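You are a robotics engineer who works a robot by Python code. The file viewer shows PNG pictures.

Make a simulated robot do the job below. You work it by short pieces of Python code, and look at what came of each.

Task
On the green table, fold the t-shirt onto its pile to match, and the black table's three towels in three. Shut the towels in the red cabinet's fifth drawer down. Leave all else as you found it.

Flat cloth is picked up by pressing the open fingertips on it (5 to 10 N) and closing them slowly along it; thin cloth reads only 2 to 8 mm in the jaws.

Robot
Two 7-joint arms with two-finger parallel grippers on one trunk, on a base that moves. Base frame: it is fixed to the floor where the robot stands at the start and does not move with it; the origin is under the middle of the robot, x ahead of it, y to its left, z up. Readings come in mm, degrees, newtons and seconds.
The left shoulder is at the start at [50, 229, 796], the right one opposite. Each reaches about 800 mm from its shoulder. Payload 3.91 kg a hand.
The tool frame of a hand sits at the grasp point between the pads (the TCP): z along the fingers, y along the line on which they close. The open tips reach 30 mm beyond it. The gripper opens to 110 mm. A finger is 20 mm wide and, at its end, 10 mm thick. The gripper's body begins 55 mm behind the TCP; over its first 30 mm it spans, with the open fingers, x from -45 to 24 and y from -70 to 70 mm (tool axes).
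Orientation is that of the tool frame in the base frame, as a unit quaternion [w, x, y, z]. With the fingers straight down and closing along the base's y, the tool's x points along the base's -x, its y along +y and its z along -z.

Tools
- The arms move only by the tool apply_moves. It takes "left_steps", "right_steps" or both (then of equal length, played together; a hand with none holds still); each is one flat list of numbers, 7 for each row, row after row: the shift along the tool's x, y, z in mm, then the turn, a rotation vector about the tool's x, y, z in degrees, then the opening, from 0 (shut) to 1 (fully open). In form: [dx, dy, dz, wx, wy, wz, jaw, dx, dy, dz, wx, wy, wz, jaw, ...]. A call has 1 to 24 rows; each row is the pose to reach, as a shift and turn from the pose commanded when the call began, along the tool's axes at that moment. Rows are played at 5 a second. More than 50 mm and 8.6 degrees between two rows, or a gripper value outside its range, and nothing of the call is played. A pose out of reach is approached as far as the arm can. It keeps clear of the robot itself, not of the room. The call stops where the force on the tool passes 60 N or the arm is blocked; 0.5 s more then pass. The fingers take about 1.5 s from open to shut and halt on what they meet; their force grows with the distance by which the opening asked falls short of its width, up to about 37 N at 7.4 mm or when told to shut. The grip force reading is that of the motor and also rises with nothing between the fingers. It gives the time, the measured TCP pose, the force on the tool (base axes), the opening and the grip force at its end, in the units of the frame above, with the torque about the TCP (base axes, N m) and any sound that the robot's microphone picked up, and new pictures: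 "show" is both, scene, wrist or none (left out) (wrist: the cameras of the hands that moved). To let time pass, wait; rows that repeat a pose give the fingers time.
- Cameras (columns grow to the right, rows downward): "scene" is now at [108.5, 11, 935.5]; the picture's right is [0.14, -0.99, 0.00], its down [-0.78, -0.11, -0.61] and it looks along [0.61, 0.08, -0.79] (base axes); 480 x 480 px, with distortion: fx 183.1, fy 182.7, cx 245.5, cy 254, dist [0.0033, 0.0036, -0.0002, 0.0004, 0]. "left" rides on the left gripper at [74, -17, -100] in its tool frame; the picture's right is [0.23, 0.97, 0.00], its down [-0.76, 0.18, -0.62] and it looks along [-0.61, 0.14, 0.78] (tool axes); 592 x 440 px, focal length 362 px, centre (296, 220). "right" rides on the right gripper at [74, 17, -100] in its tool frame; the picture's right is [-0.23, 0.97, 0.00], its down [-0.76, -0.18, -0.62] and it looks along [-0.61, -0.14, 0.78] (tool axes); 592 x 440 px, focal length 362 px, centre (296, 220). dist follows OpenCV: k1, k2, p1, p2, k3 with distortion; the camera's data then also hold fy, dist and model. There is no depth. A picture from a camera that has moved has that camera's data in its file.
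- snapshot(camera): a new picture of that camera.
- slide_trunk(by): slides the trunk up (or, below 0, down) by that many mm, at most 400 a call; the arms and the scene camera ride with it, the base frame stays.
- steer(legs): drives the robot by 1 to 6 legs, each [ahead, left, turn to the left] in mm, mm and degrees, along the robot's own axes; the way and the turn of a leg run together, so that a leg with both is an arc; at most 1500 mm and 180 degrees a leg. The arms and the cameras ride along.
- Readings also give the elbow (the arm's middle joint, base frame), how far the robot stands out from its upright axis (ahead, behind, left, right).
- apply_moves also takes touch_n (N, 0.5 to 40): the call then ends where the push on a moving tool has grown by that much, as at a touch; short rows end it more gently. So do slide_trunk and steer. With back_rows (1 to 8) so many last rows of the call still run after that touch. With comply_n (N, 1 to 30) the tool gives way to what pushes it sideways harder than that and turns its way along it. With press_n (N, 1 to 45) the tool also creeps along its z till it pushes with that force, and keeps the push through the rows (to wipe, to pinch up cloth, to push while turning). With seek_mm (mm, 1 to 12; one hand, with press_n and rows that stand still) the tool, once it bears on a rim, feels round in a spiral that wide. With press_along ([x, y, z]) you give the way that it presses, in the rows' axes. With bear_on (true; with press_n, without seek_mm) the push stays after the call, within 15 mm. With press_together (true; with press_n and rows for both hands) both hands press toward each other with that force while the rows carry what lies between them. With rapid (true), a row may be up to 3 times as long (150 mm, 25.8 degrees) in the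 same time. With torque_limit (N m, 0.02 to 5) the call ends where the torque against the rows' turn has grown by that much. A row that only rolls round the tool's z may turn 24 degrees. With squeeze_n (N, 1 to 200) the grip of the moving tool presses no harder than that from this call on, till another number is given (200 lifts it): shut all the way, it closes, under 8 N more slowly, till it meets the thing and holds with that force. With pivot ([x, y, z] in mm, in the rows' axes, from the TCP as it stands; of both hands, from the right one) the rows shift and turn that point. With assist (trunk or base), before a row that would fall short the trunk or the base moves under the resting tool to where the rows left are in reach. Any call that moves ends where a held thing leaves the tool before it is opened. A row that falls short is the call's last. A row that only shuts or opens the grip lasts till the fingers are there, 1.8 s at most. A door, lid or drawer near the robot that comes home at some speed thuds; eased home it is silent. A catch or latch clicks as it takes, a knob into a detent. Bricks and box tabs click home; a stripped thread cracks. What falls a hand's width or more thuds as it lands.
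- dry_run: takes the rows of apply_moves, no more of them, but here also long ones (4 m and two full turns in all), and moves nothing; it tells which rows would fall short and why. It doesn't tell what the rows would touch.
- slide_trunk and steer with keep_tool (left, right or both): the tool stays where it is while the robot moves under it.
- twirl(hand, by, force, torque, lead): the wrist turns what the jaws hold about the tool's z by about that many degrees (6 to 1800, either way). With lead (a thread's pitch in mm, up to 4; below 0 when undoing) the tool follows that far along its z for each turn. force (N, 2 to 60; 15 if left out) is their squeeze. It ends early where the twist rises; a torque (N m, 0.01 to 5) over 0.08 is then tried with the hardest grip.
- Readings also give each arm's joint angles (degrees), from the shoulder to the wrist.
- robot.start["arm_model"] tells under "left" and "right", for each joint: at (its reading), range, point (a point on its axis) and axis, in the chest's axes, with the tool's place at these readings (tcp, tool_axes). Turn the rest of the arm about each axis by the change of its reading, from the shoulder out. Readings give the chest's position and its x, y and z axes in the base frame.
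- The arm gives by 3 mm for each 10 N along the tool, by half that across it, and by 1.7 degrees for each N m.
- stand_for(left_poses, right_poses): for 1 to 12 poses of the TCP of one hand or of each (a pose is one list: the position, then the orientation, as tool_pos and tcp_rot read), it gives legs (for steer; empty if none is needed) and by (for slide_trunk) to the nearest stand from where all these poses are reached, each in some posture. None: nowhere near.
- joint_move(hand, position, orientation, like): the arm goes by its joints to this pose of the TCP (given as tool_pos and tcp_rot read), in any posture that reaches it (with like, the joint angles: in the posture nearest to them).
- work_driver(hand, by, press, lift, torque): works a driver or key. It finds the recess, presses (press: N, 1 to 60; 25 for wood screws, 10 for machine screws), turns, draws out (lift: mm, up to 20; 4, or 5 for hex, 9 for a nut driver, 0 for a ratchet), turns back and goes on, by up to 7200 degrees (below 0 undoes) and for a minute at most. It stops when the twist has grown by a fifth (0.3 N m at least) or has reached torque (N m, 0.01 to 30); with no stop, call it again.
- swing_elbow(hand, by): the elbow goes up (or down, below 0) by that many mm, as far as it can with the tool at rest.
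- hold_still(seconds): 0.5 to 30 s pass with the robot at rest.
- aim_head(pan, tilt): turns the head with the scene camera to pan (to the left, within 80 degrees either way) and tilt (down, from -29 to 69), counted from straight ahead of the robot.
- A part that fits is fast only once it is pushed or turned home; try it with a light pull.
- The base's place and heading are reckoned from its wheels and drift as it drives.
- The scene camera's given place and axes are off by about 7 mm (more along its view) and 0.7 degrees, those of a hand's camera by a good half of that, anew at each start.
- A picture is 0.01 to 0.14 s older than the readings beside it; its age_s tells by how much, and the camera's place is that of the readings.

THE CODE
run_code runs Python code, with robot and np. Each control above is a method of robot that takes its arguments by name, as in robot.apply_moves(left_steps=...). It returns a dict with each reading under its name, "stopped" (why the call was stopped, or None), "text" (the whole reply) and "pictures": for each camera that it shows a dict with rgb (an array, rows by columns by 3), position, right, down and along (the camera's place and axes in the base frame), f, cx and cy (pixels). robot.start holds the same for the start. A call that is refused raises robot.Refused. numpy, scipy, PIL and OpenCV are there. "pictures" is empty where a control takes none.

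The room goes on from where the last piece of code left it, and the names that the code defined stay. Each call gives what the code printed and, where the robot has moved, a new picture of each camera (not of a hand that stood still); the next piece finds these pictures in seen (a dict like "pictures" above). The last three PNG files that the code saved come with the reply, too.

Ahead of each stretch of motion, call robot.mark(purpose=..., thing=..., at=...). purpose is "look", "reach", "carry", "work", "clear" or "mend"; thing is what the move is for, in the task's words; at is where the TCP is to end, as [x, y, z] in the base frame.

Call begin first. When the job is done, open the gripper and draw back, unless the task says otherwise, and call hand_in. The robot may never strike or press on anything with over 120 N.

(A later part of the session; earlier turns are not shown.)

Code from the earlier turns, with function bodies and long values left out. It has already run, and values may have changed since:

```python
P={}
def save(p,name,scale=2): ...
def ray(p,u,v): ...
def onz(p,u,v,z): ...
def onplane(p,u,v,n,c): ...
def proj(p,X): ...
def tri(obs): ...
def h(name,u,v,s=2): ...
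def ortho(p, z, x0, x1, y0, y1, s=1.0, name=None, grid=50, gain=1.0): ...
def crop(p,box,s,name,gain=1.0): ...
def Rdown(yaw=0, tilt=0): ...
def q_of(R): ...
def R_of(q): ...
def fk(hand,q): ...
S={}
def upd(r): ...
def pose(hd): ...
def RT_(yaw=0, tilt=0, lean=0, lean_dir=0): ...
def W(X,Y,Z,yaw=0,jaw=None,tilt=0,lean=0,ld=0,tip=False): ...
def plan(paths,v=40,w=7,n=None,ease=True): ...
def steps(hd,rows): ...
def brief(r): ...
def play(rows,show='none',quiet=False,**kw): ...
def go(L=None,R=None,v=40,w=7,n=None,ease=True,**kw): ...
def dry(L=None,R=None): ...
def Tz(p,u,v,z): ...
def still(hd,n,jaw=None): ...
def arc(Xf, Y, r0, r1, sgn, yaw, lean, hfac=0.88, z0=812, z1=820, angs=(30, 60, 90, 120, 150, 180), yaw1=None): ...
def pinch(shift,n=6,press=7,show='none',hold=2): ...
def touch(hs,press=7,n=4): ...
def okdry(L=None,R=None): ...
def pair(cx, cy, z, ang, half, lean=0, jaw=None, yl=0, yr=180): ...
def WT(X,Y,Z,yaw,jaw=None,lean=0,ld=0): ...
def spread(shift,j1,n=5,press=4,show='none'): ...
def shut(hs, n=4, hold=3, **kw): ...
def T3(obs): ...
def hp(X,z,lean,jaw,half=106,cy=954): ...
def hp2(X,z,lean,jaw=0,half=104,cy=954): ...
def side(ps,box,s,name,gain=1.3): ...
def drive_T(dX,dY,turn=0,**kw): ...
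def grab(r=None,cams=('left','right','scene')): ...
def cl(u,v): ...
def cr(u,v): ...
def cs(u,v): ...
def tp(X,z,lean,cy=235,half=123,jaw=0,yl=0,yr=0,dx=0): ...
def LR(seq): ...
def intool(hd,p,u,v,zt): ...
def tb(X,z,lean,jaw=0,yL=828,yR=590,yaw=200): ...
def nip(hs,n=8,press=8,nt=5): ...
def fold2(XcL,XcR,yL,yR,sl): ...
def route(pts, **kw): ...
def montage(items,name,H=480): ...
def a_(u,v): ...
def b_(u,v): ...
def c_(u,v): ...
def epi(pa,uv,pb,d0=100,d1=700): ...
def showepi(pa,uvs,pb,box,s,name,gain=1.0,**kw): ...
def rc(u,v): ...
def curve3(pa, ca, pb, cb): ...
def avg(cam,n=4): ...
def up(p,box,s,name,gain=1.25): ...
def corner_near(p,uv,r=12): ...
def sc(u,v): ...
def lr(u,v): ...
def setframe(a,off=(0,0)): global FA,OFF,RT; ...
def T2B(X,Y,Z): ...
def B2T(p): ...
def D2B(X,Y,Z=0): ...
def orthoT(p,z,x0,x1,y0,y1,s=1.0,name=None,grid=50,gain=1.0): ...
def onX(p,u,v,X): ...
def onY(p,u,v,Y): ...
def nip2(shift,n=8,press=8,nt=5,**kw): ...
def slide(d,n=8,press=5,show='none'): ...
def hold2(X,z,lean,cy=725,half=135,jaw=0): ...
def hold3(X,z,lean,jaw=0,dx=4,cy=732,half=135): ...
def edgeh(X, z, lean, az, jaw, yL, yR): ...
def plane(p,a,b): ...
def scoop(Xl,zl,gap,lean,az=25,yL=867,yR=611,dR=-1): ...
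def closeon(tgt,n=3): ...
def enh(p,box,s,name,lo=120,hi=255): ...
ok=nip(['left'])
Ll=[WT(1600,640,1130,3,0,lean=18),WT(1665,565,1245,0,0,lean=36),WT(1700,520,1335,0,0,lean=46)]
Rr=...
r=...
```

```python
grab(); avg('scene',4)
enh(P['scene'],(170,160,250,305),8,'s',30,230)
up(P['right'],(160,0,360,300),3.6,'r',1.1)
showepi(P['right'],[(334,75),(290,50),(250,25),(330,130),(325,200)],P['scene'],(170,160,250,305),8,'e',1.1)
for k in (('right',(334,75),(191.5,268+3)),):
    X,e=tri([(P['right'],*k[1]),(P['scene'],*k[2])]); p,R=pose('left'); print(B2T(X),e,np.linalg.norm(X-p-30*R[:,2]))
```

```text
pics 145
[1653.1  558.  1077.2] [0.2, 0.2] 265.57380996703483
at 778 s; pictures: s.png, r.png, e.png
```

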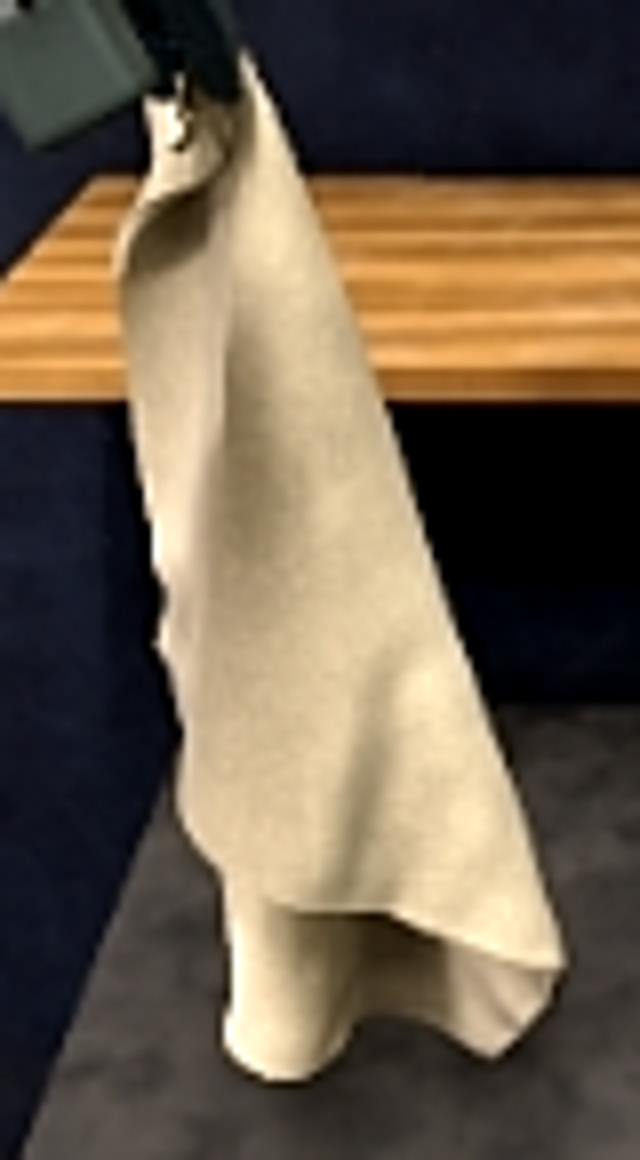

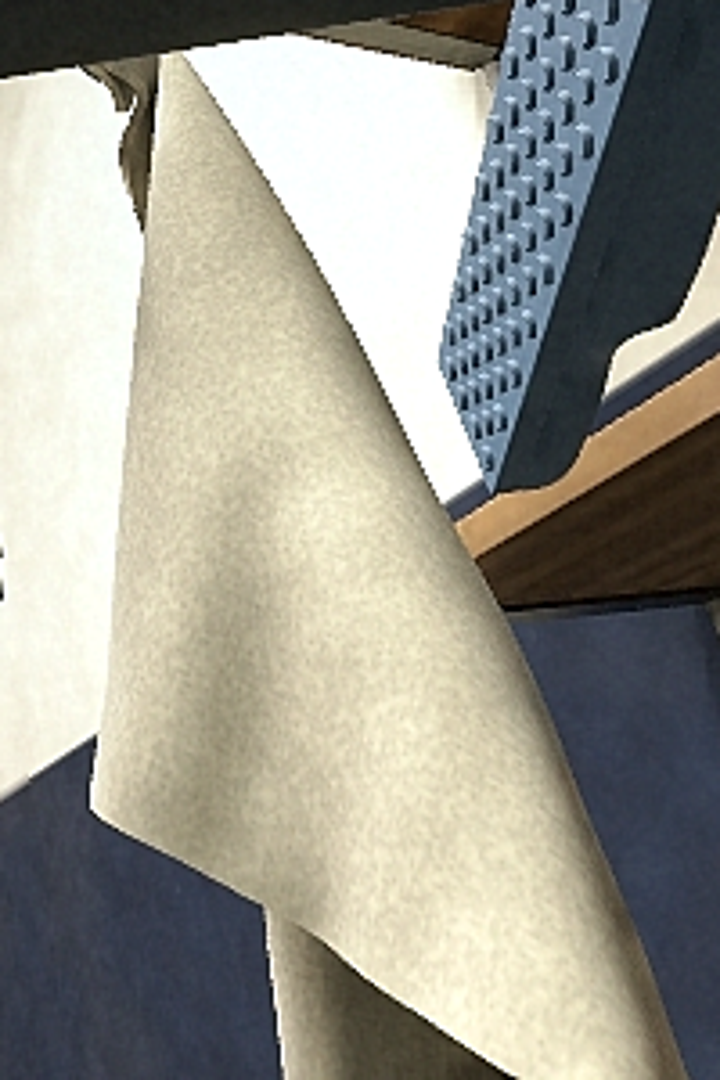

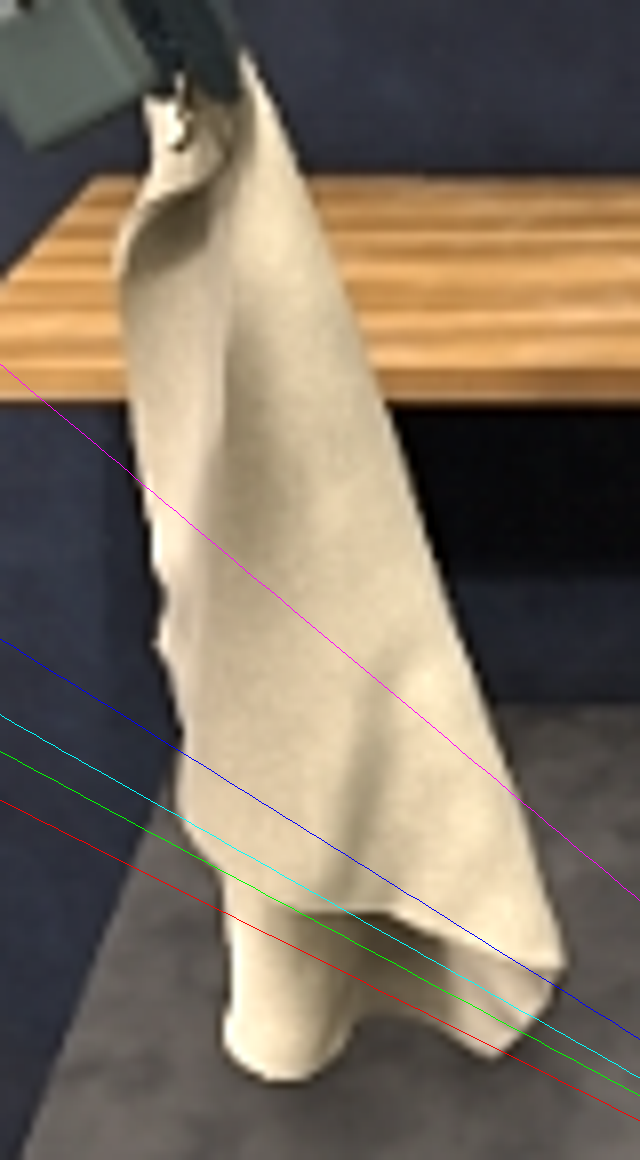

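```python
p,R=pose('left'); tip=p+30*R[:,2]
o,w=ray(P['scene'],189.8,240+3)
for d in range(440,720,30):
    X=o+w*d; print(B2T(X).round(),np.linalg.norm(X-tip).round(),proj(P['right'],X).round())
print(B2T(tip))
for (X,Y,Z,lean) in [(1620,560,1130,8),(1620,600,1100,5),(1600,520,1100,5),(1600,640,1080,0)]:
    for yaw in (100,115,130,145,160):
        t=robot.dry_run(left_steps=steps('left',[(a,b,0.0) for a,b,c in [WT(X,Y,Z+100,0,0,lean=25),WT(X,Y,Z,yaw/2,0,lean=lean),WT(X,Y,Z,yaw,0,lean=lean)]]))['text']
        print(X,Y,Z,yaw,'ok' if 'every row' in t else t[:150])
```

```text
[1615.  530. 1201.] 159.0 [[376. 197.]]
[1639.  539. 1185.] 164.0 [[356. 179.]]
[1663.  548. 1168.] 174.0 [[337. 162.]]
[1686.  557. 1152.] 188.0 [[320. 147.]]
[1710.  566. 1136.] 206.0 [[303. 132.]]
[1733.  575. 1119.] 226.0 [[287. 117.]]
[1757.  584. 1103.] 248.0 [[272. 104.]]
[1780.  592. 1087.] 272.0 [[258.  91.]]
[1804.  601. 1070.] 296.0 [[244.  79.]]
[1827.  610. 1054.] 322.0 [[231.  67.]]
[1699.8  521.1 1336.1]
1620 560 1130 100 ok
1620 560 1130 115 ok
1620 560 1130 130 left hand would fall short: row 3 (row 3: joint 3, 7 at its end (1 is at the shoulder); short by 1.0 mm and 5.0 degrees; another posture of the arm re
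1620 560 1130 145 left hand would fall short: row 3 (row 3: joint 3, 7 at its end (1 is at the shoulder); short by 1.0 mm and 22.0 degrees; another posture of the arm r
1620 560 1130 160 left hand would fall short: row 3 (row 3: joint 3, 7 at its end (1 is at the shoulder); short by 2.0 mm and 38.0 degrees; another posture of the arm r
1620 600 1100 100 ok
1620 600 1100 115 ok
1620 600 1100 130 left hand would fall short: row 3 (row 3: joint 3, 7 at its end (1 is at the shoulder); short by 1.0 mm and 3.0 degrees; another posture of the arm re
1620 600 1100 145 left hand would fall short: row 3 (row 3: joint 3, 7 at its end (1 is at the shoulder); short by 1.0 mm and 20.0 degrees; another posture of the arm r
1620 600 1100 160 left hand would fall short: row 3 (row 3: joint 3, 7 at its end (1 is at the shoulder); short by 1.0 mm and 36.0 degrees; another posture of the arm r
1600 520 1100 100 ok
1600 520 1100 115 ok
1600 520 1100 130 left hand would fall short: row 3 (row 3: joint 3, 7 at its end (1 is at the shoulder); short by 2.0 mm and 8.0 degrees; another posture of the arm re
1600 520 1100 145 left hand would fall short: row 3 (row 3: joint 3, 7 at its end (1 is at the shoulder); short by 2.0 mm and 25.0 degrees; another posture of the arm r
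1600 520 1100 160 left hand would fall short: row 3 (row 3: joint 3, 7 at its end (1 is at the shoulder); short by 1.0 mm and 41.0 degrees; another posture of the arm r
1600 640 1080 100 ok
1600 640 1080 115 ok
1600 640 1080 130 ok
1600 640 1080 145 left hand would fall short: row 3 (row 3: joint 3, 7 at its end (1 is at the shoulder); short by 1.0 mm and 15.0 degrees; another posture of the arm r
1600 640 1080 160 left hand would fall short: row 3 (row 3: joint 3, 7 at its end (1 is at the shoulder); short by 1.0 mm and 33.0 degrees; another posture of the arm r
at 784 s; pictures: scene
```

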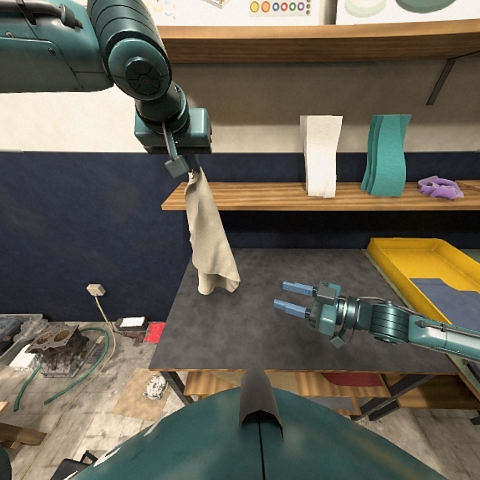

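```python
robot.mark(purpose='carry',thing='white towel',at=[float(x) for x in WT(1357,550,1125,118,0,lean=5)[0]])
drive_T(-345,0)
Ll=[WT(1358,530,1240,20,0,lean=28),WT(1360,545,1150,65,0,lean=10),WT(1360,552,1125,118,0,lean=5)]
Rr=[WT(1205,335,1020,55,0.5,lean=65,ld=55),WT(1195,365,955,42,0.5,lean=48,ld=42),WT(1190,400,915,32,0.5,lean=36,ld=32)]
if okdry(Ll,Rr):
    robot.mark(purpose='reach',thing='white towel, second corner',at=[float(x) for x in Rr[-1][0]])
    r=go(Ll,Rr,v=14,w=4.5); robot.hold_still(seconds=1.5)
    grab(); 
    up(P['right'],(0,0,592,440),1.8,'r',1.0); crop(P['scene'],(140,180,320,380),5,'s',1.0); save(P['left'],'l',1.4)
```

```text
left T [1334.9  519.8 1356.6] F [-1.5, -0.3, -2.2] gap 4.2 grip 36.5 q [ 132   34 -104  102   83  -75   69] elb [1057.  785. 1456.]
right T [1201.9  293.8 1080.9] F [0.2, 0.8, 0.4] gap 54.3 grip 0.0 q [ 46  69 -78 127  28   4  32] elb [ 952. -111. 1195.]
t 787.0 stopped: None ['stops so far: 2']
base [ 808.5  398.2 1280.3] heading 0.10000000000000853 [560.0, 300.0, 450.0, 580.0]
left T [1357.9  552.8 1154.6] F [-0.2, -0.5, -1.0] gap 4.2 grip 36.9 q [ 111   27 -112   79  107  -79  165] elb [1121.  755. 1376.]
right T [1174.5  390.8  939. ] F [0.2, 0.4, 0.4] gap 54.3 grip 0.1 q [ 33  28 -73 121  14 -77  48] elb [1015.   42. 1049.]
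t 795.0 stopped: None ["left joints allow a turn about the tool's z of: [330.0, -10.0]", "right joints allow a turn about the tool's z of: [120.0, -300.0]", 'stops so far: 2']
pics 146
at 797 s; pictures: scene, right, left, r.png, s.png, l.png
```

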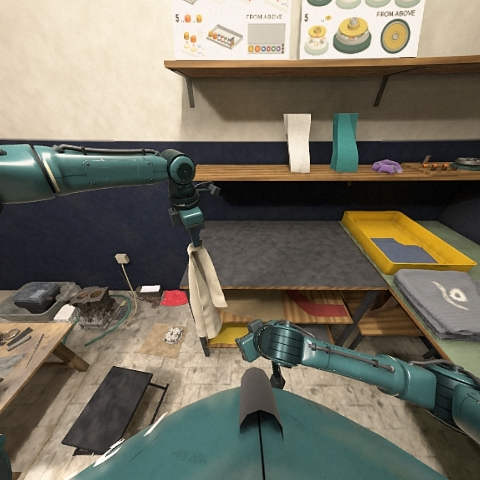

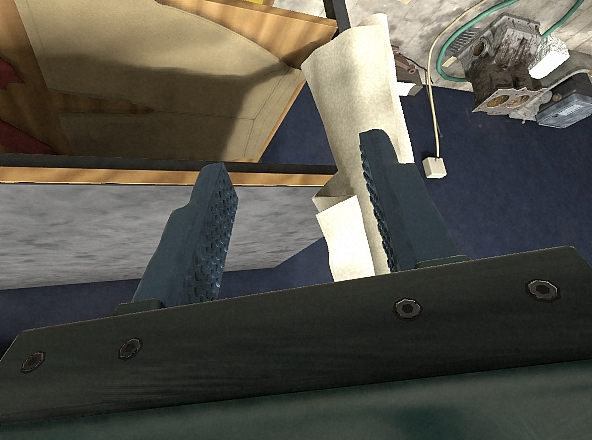

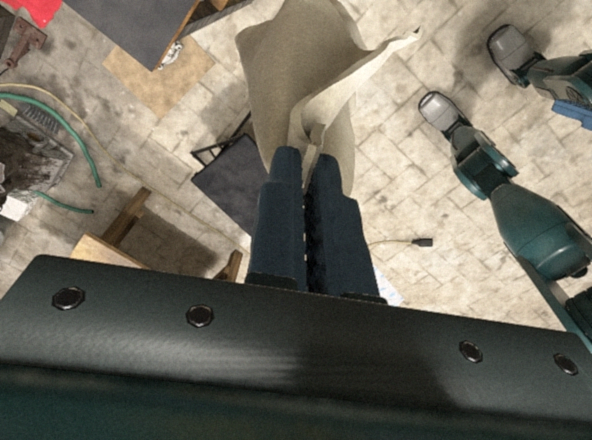

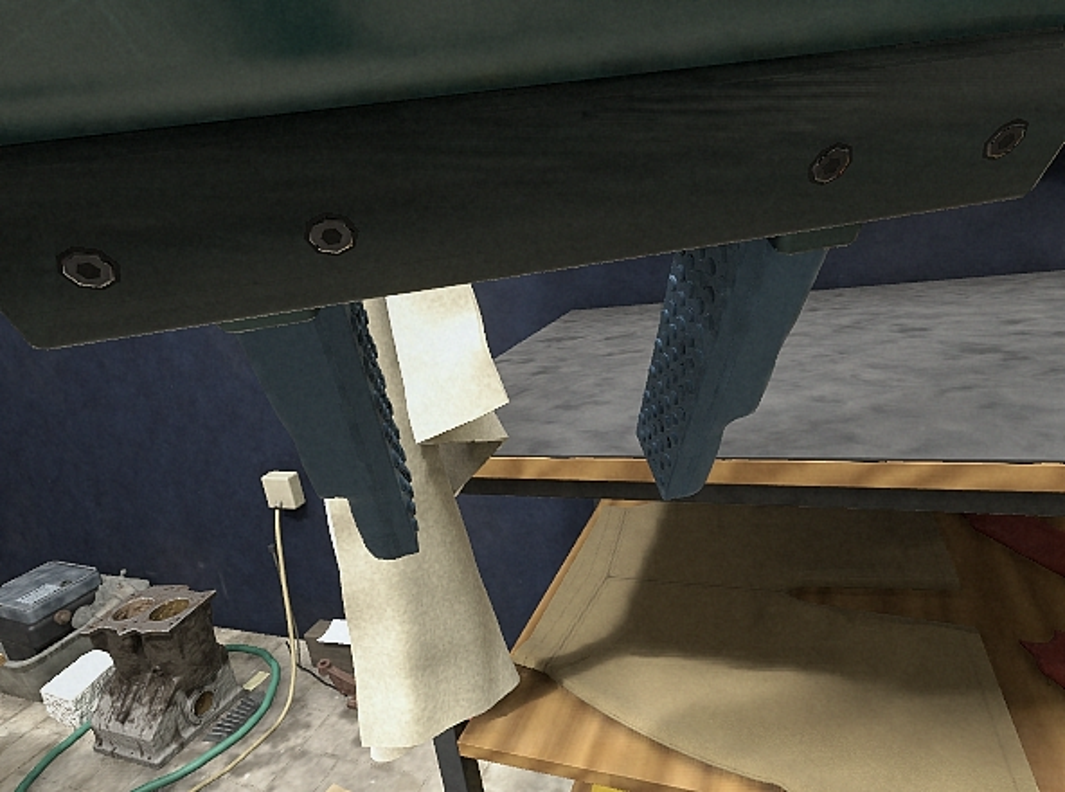

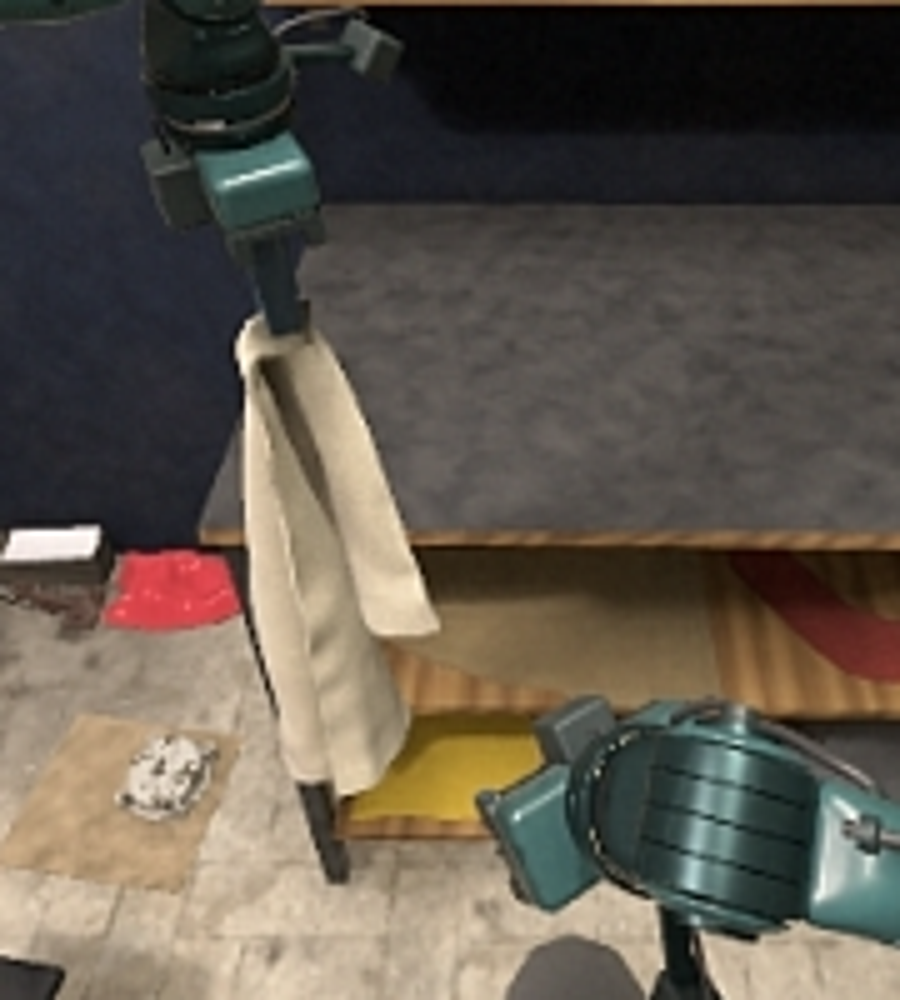

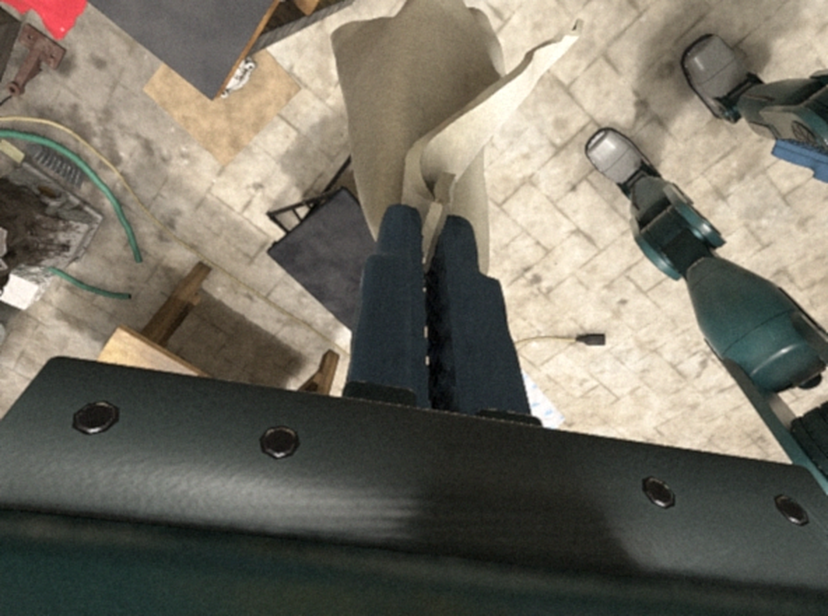

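```python
grab()
crop(P['scene'],(180,235,240,345),10,'s',1.1)
up(P['right'],(290,170,400,290),8,'r',0.95)
crop(P['left'],(230,0,440,160),5,'l',1.0)
```

```text
pics 147
at 800 s; pictures: s.png, r.png, l.png
```

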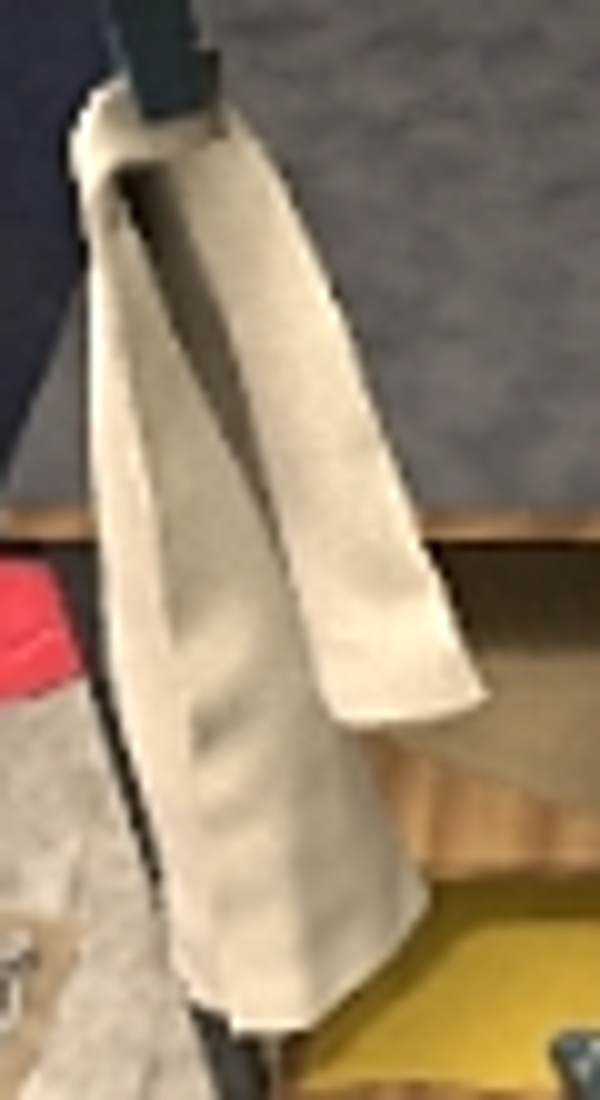

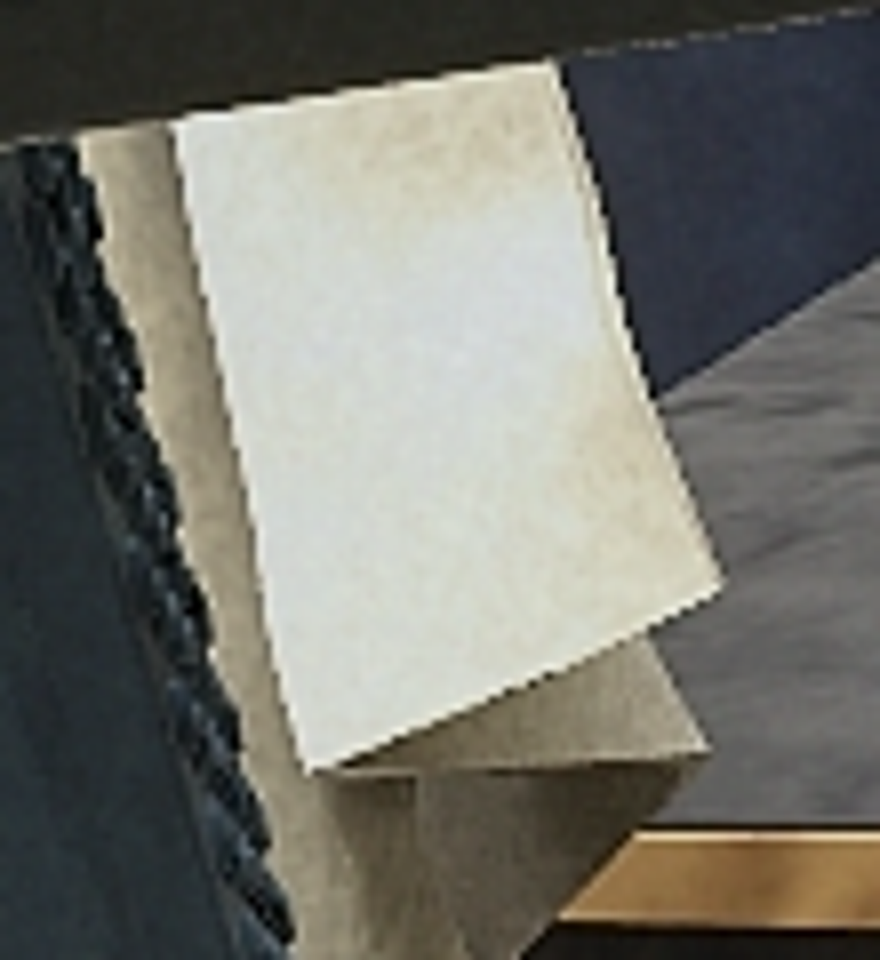

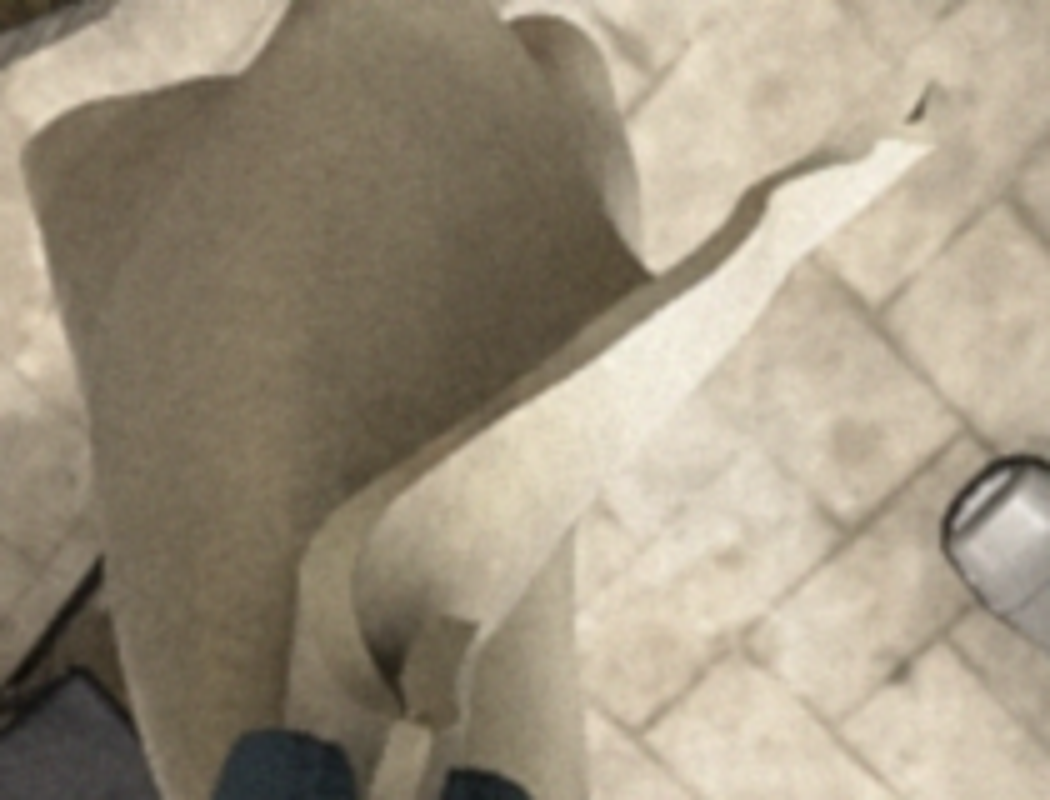

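```python
def rr(u,v): return (400-u/8,290-v/8)
def sc(u,v): return (180+u/10,235+v/10+3)
p,R=pose('left'); tip=p+30*R[:,2]
for nm,obs in [('P2 r+s',[(P['right'],*rr(725,585)),(P['scene'],*sc(488,697))]),('P2 r+l',[(P['right'],*rr(725,585)),(P['left'],417,18)]),('P2 r+l2',[(P['right'],*rr(725,585)),(P['left'],417,29)]),('fold',[(P['right'],*rr(310,770)),(P['scene'],*sc(335,720))])]:
    X,e=tri(obs); print(nm,B2T(X),e,np.linalg.norm(X-tip).round())
print('short',curve3(P['right'],[rr(690,490),rr(650,390),rr(600,230),rr(555,70)],P['scene'],[sc(488,697),sc(455,620),sc(415,520),sc(370,385),sc(310,240)]))
print('long',curve3(P['right'],[rr(620,635),rr(520,680),rr(420,722)],P['scene'],[sc(488,697),sc(440,715),sc(390,724),sc(335,720)]))
for uv in [rr(710,750),rr(650,635)]:
    for uv2 in [(230+650/5,275/5),(230+500/5,15/5),(230+25/5,150/5),(230+240/5,75/5)]:
        print(T3([(P['right'],*uv),(P['left'],*uv2)]))
# sway
for i in range(6):
    q=robot.snapshot(camera='right')['pictures']['right']; a=q['rgb'][200:235,295:330].astype(float).mean(2)>185
    ys,xs=np.nonzero(a); print(295+xs.min(),200+ys[xs==xs.min()].mean(),end=' | '); import time; time.sleep(0.25)
```

```text
P2 r+s [1314.   461.9  896.3] [1.7, 1.7] 250.0
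P2 r+l [1313.2  467.6  895.5] [3.9, 3.9] 249.0
P2 r+l2 [1308.4  469.5  896.8] [7.7, 7.7] 248.0
fold [1319.8  518.6  873.9] [1.7, 1.7] 256.0
short [[1306.  460.  908.    3.]
 [1297.  459.  920.    2.]
 [1286.  456.  937.    1.]
 [1287.  459.  951.    0.]]
long [[1312.  475.  891.    0.]
 [1313.  488.  886.    0.]
 [1315.  502.  880.    0.]]
(array([1332.,  504.,  871.]), [24.2, 24.2])
(array([1377.,  508.,  853.]), [7.5, 7.5])
(array([1443.,  570.,  828.]), [33.2, 33.2])
(array([1413.,  540.,  838.]), [19.7, 19.7])
(array([1333.,  506.,  884.]), [20.8, 20.8])
(array([1376.,  510.,  869.]), [4.3, 4.3])
(array([1440.,  570.,  848.]), [28.1, 28.1])
(array([1411.,  541.,  857.]), [15.6, 15.6])
310 217.0 | 310 217.0 | 310 217.0 | 310 217.0 | 310 217.0 | 310 217.5 |
at 800 s; pictures: none, as the robot has not moved
```

```python
Rr=[WT(1250,400,932,60,0.45,lean=50,ld=60),WT(1309,425,934,85,0.42,lean=62,ld=85)]
Rg=WT(1315,493,897,85,0.42,lean=62,ld=85)
if okdry(R=Rr+[Rg]):
    robot.mark(purpose='reach',thing='white towel, second corner',at=[float(x) for x in Rg[0]])
    r=go(R=Rr,v=22,w=6,show='both'); grab(r)
    up(P['right'],(0,0,592,440),1.8,'r',1.0); crop(P['scene'],(180,235,300,345),8,'s',1.1)
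```

```text
left T [1357.9  552.4 1154.8] F [-0.4, -0.4, -0.8] gap 4.2 grip 36.7 q [ 111   27 -112   79  107  -79  165] elb [1121.  755. 1376.]
right T [1307.6  398.8  948.6] F [0.5, 0.9, 0.8] gap 45.6 grip 0.0 q [ 50  29 -71  76 116 -42 -73] elb [1072.   38. 1104.]
t 803.1 stopped: None ["right joints allow a turn about the tool's z of: [270.0, -100.0]", 'stops so far: 2']
pics 148
at 804 s; pictures: scene, right, r.png, s.png
```

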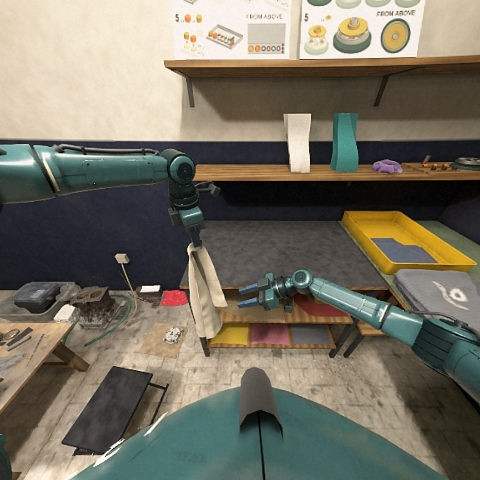

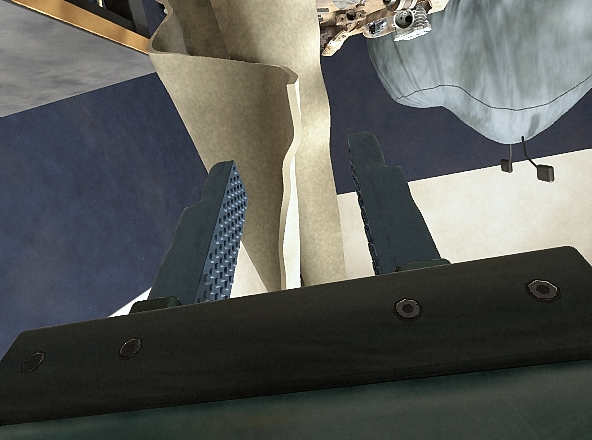

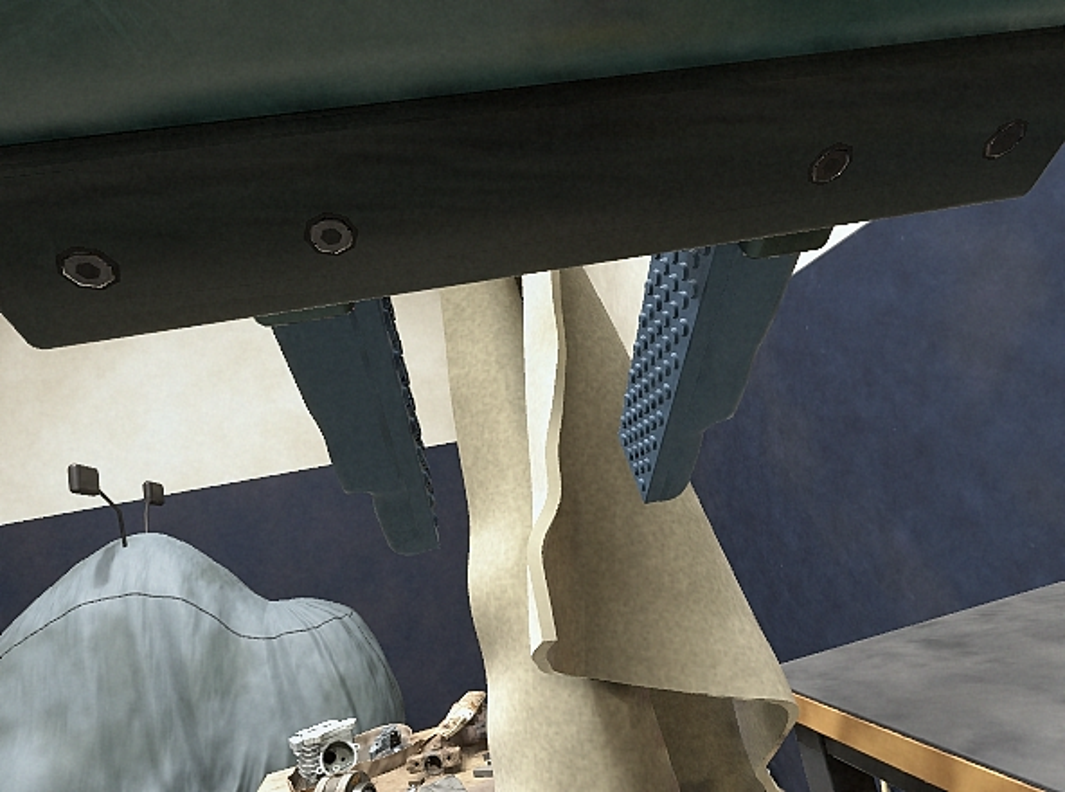

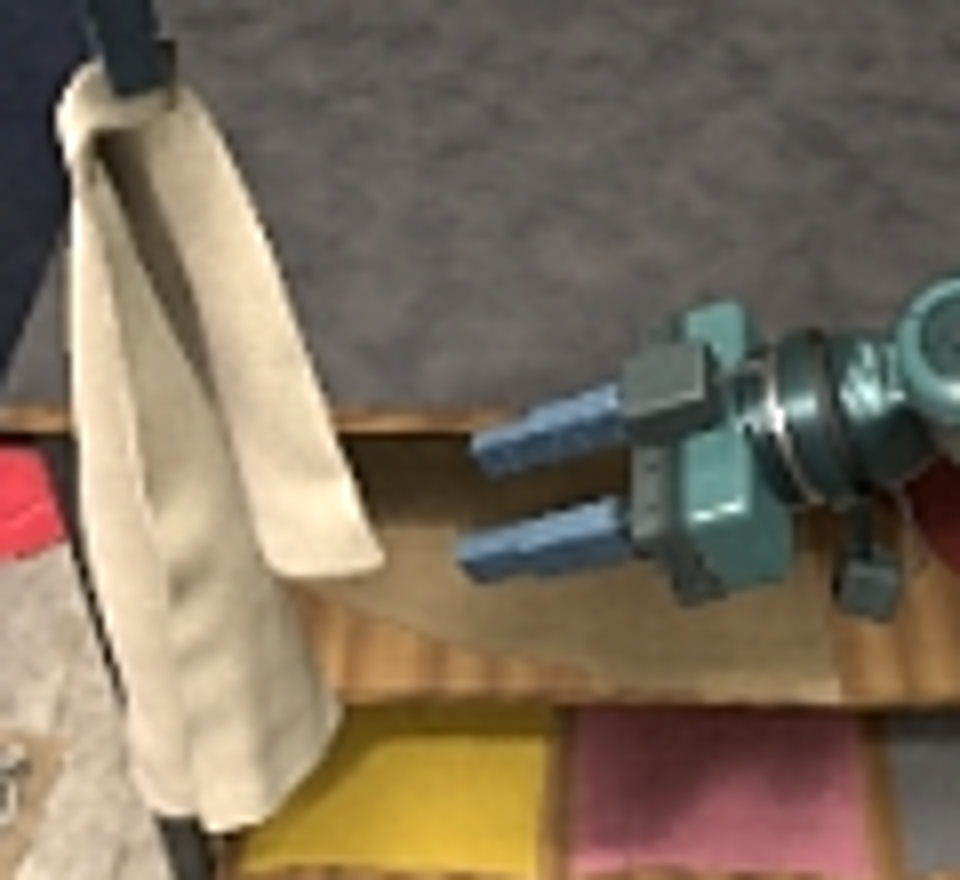

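```python
X,e=tri([(P['right'],*lr(549,642)),(P['right147'],*rr(725,585))]); c=B2T(X); print(c,e)
print(T3([(P['right'],*lr(540,665)),(P['right147'],*rr(310,770))]))
g=c+28*np.array([0.03,0.92,-0.38])+13*np.array([0,0.38,0.92]); print(g)
if abs(c[0]-1313)<12 and abs(c[1]-464)<12:
    r=go(R=[WT(g[0]-4,g[1]-35,g[2]+17,85,0.38,lean=62,ld=85),WT(g[0]-1,g[1],g[2],85,0.34,lean=62,ld=85)],v=16,show='both'); grab(r)
    up(P['right'],(0,0,592,440),1.8,'r',1.0); crop(P['scene'],(180,235,300,345),8,'s',1.1)
```

```text
[1314.   463.6  894.7] [0.9, 0.9]
(array([1319.,  520.,  875.]), [1.3, 1.3])
[1314.8  494.3  896. ]
left T [1357.9  552.3 1154.9] F [-0.3, -0.5, -0.8] gap 4.2 grip 37.0 q [ 111   27 -112   78  107  -79  165] elb [1121.  755. 1376.]
right T [1311.4  468.1  909.7] F [0.7, 0.8, 0.8] gap 39.5 grip 0.1 q [ 49  16 -73  64 115 -39 -77] elb [1086.  104. 1084.]
t 805.9 stopped: None ["right joints allow a turn about the tool's z of: [270.0, -100.0]", 'stops so far: 2']
pics 149
at 806 s; pictures: scene, right, r.png, s.png
```

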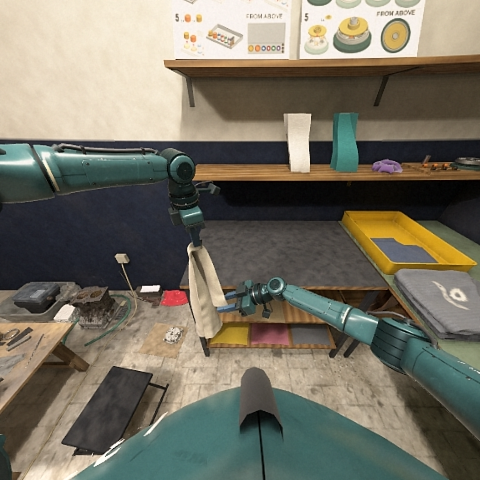

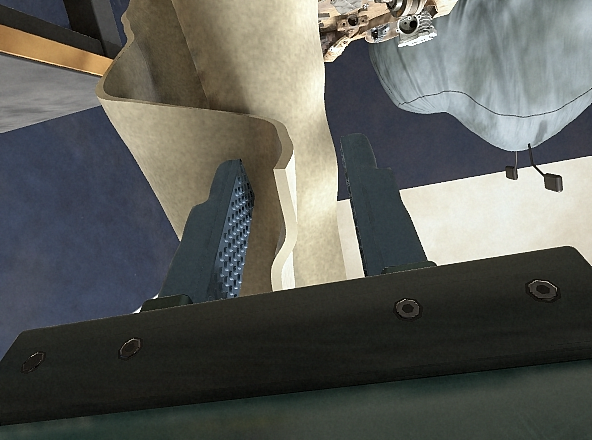

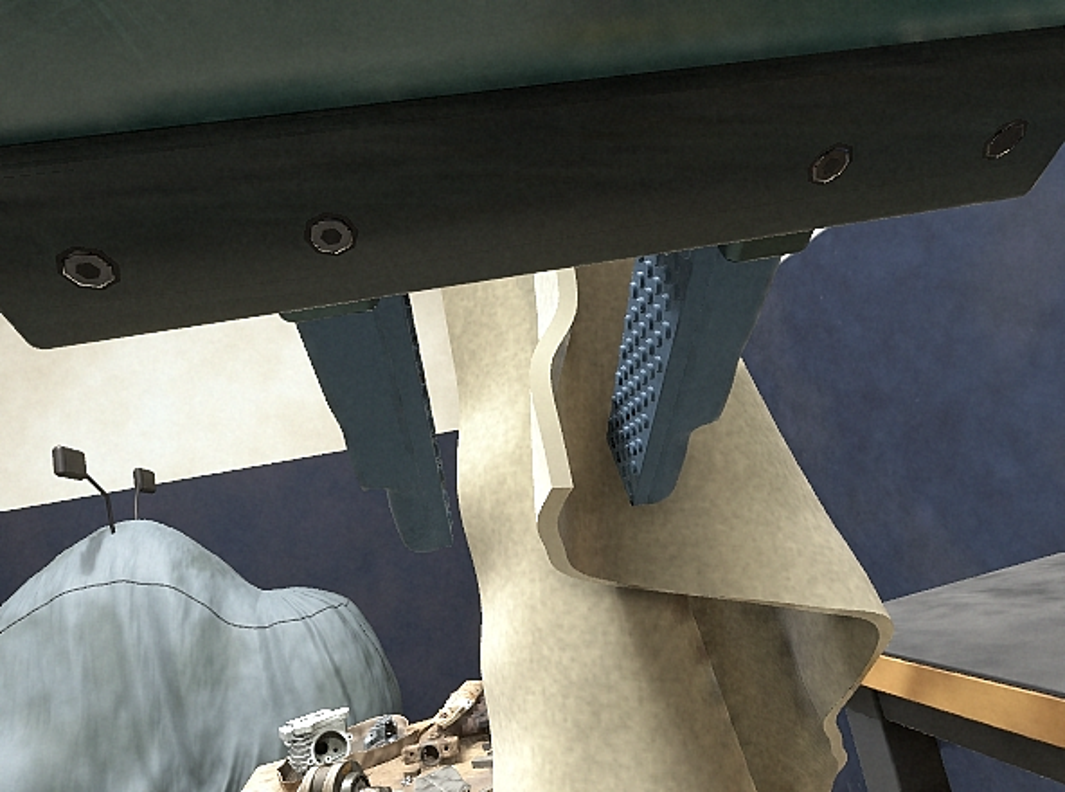

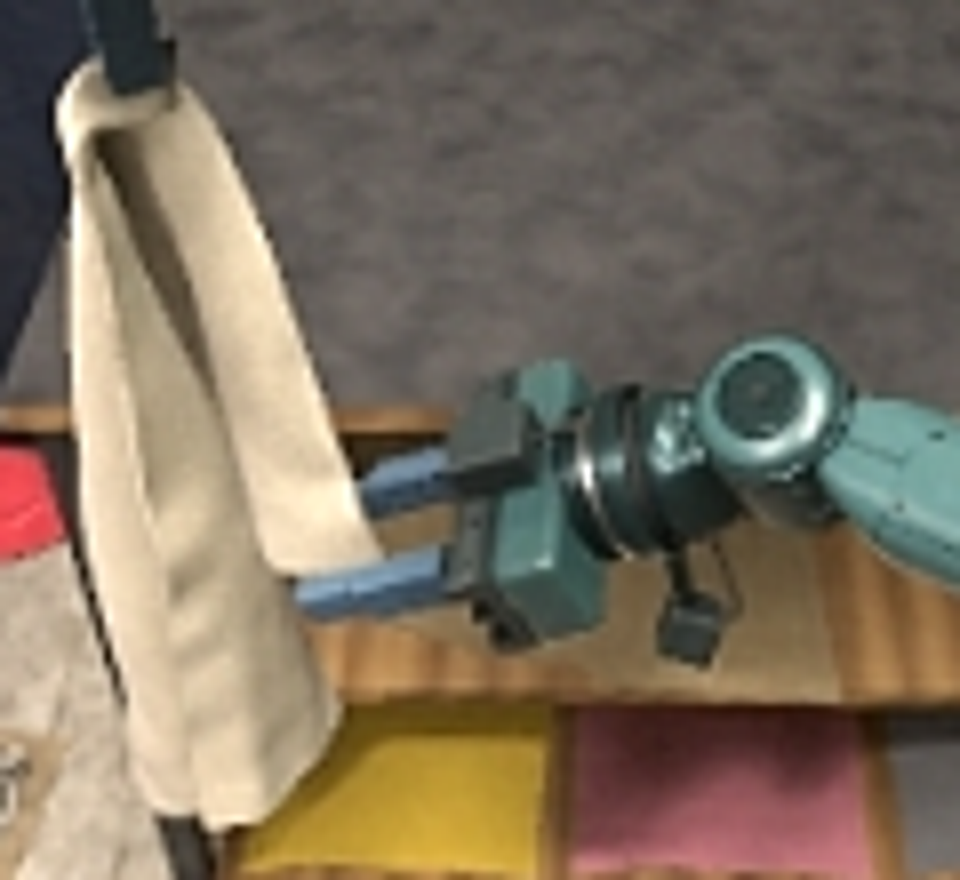

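```python
r=shut(['right'],n=3,hold=3)
Ll=[WT(1320,548,1135,80,0,lean=12),WT(1265,535,1150,40,0,lean=24),WT(1208,512,1165,0,0,lean=36)]
def RW(X,Y,Z,az,lean,ld): return WT(X,Y,Z,az,0,lean=lean,ld=ld)
Rr=[RW(1295,410,970,87,48,75),RW(1255,335,1060,89,36,45),RW(1208,284,1160,90,36,0)]
for a,b in zip(Ll,Rr): print(np.linalg.norm((a[0]+30*a[1][:,2])-(b[0]+30*b[1][:,2])))
if S['right_finger_gap']>1.5 and okdry(Ll,Rr):
    robot.mark(purpose='carry',thing='white towel',at=[float(x) for x in Ll[-1][0]])
    r=go(Ll,Rr,v=18,w=6,show='both'); grab(r)
    save(P['scene'],'s',2); save(P['left'],'l',1.3); save(P['right'],'r',1.3)
```

```text
left T [1357.9  552.4 1154.8] F [-0.3, -0.3, -0.8] gap 4.2 grip 36.9 q [ 111   27 -112   78  107  -79  165] elb [1121.  755. 1376.]
right T [1311.7  467.9  909.6] F [0.6, 0.8, 0.8] gap 2.7 grip 37.1 q [ 49  16 -73  64 115 -39 -77] elb [1086.  104. 1084.]
t 807.5 stopped: None ["right joints allow a turn about the tool's z of: [270.0, -90.0]", 'stops so far: 2']
216.55022512110213
219.5449840010015
228.0548179714694
left T [1190.3  511.7 1188. ] F [-0.9, -0.3, -1.4] gap 4.2 grip 37.4 q [ 128   36 -112  137   76  -75  103] elb [1065.  796. 1437.]
right T [1188.3  284.2 1182.8] F [0.3, 0.0, -0.2] gap 2.7 grip 36.7 q [102  41 -88 138  68 -94   7] elb [1098.  -16. 1334.]
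t 813.3 stopped: None ["left joints allow a turn about the tool's z of: [280.0, -70.0]", "right joints allow a turn about the tool's z of: [170.0, -180.0]", 'stops so far: 2']
pics 150
at 814 s; pictures: scene, right, left, s.png, l.png, r.png
```

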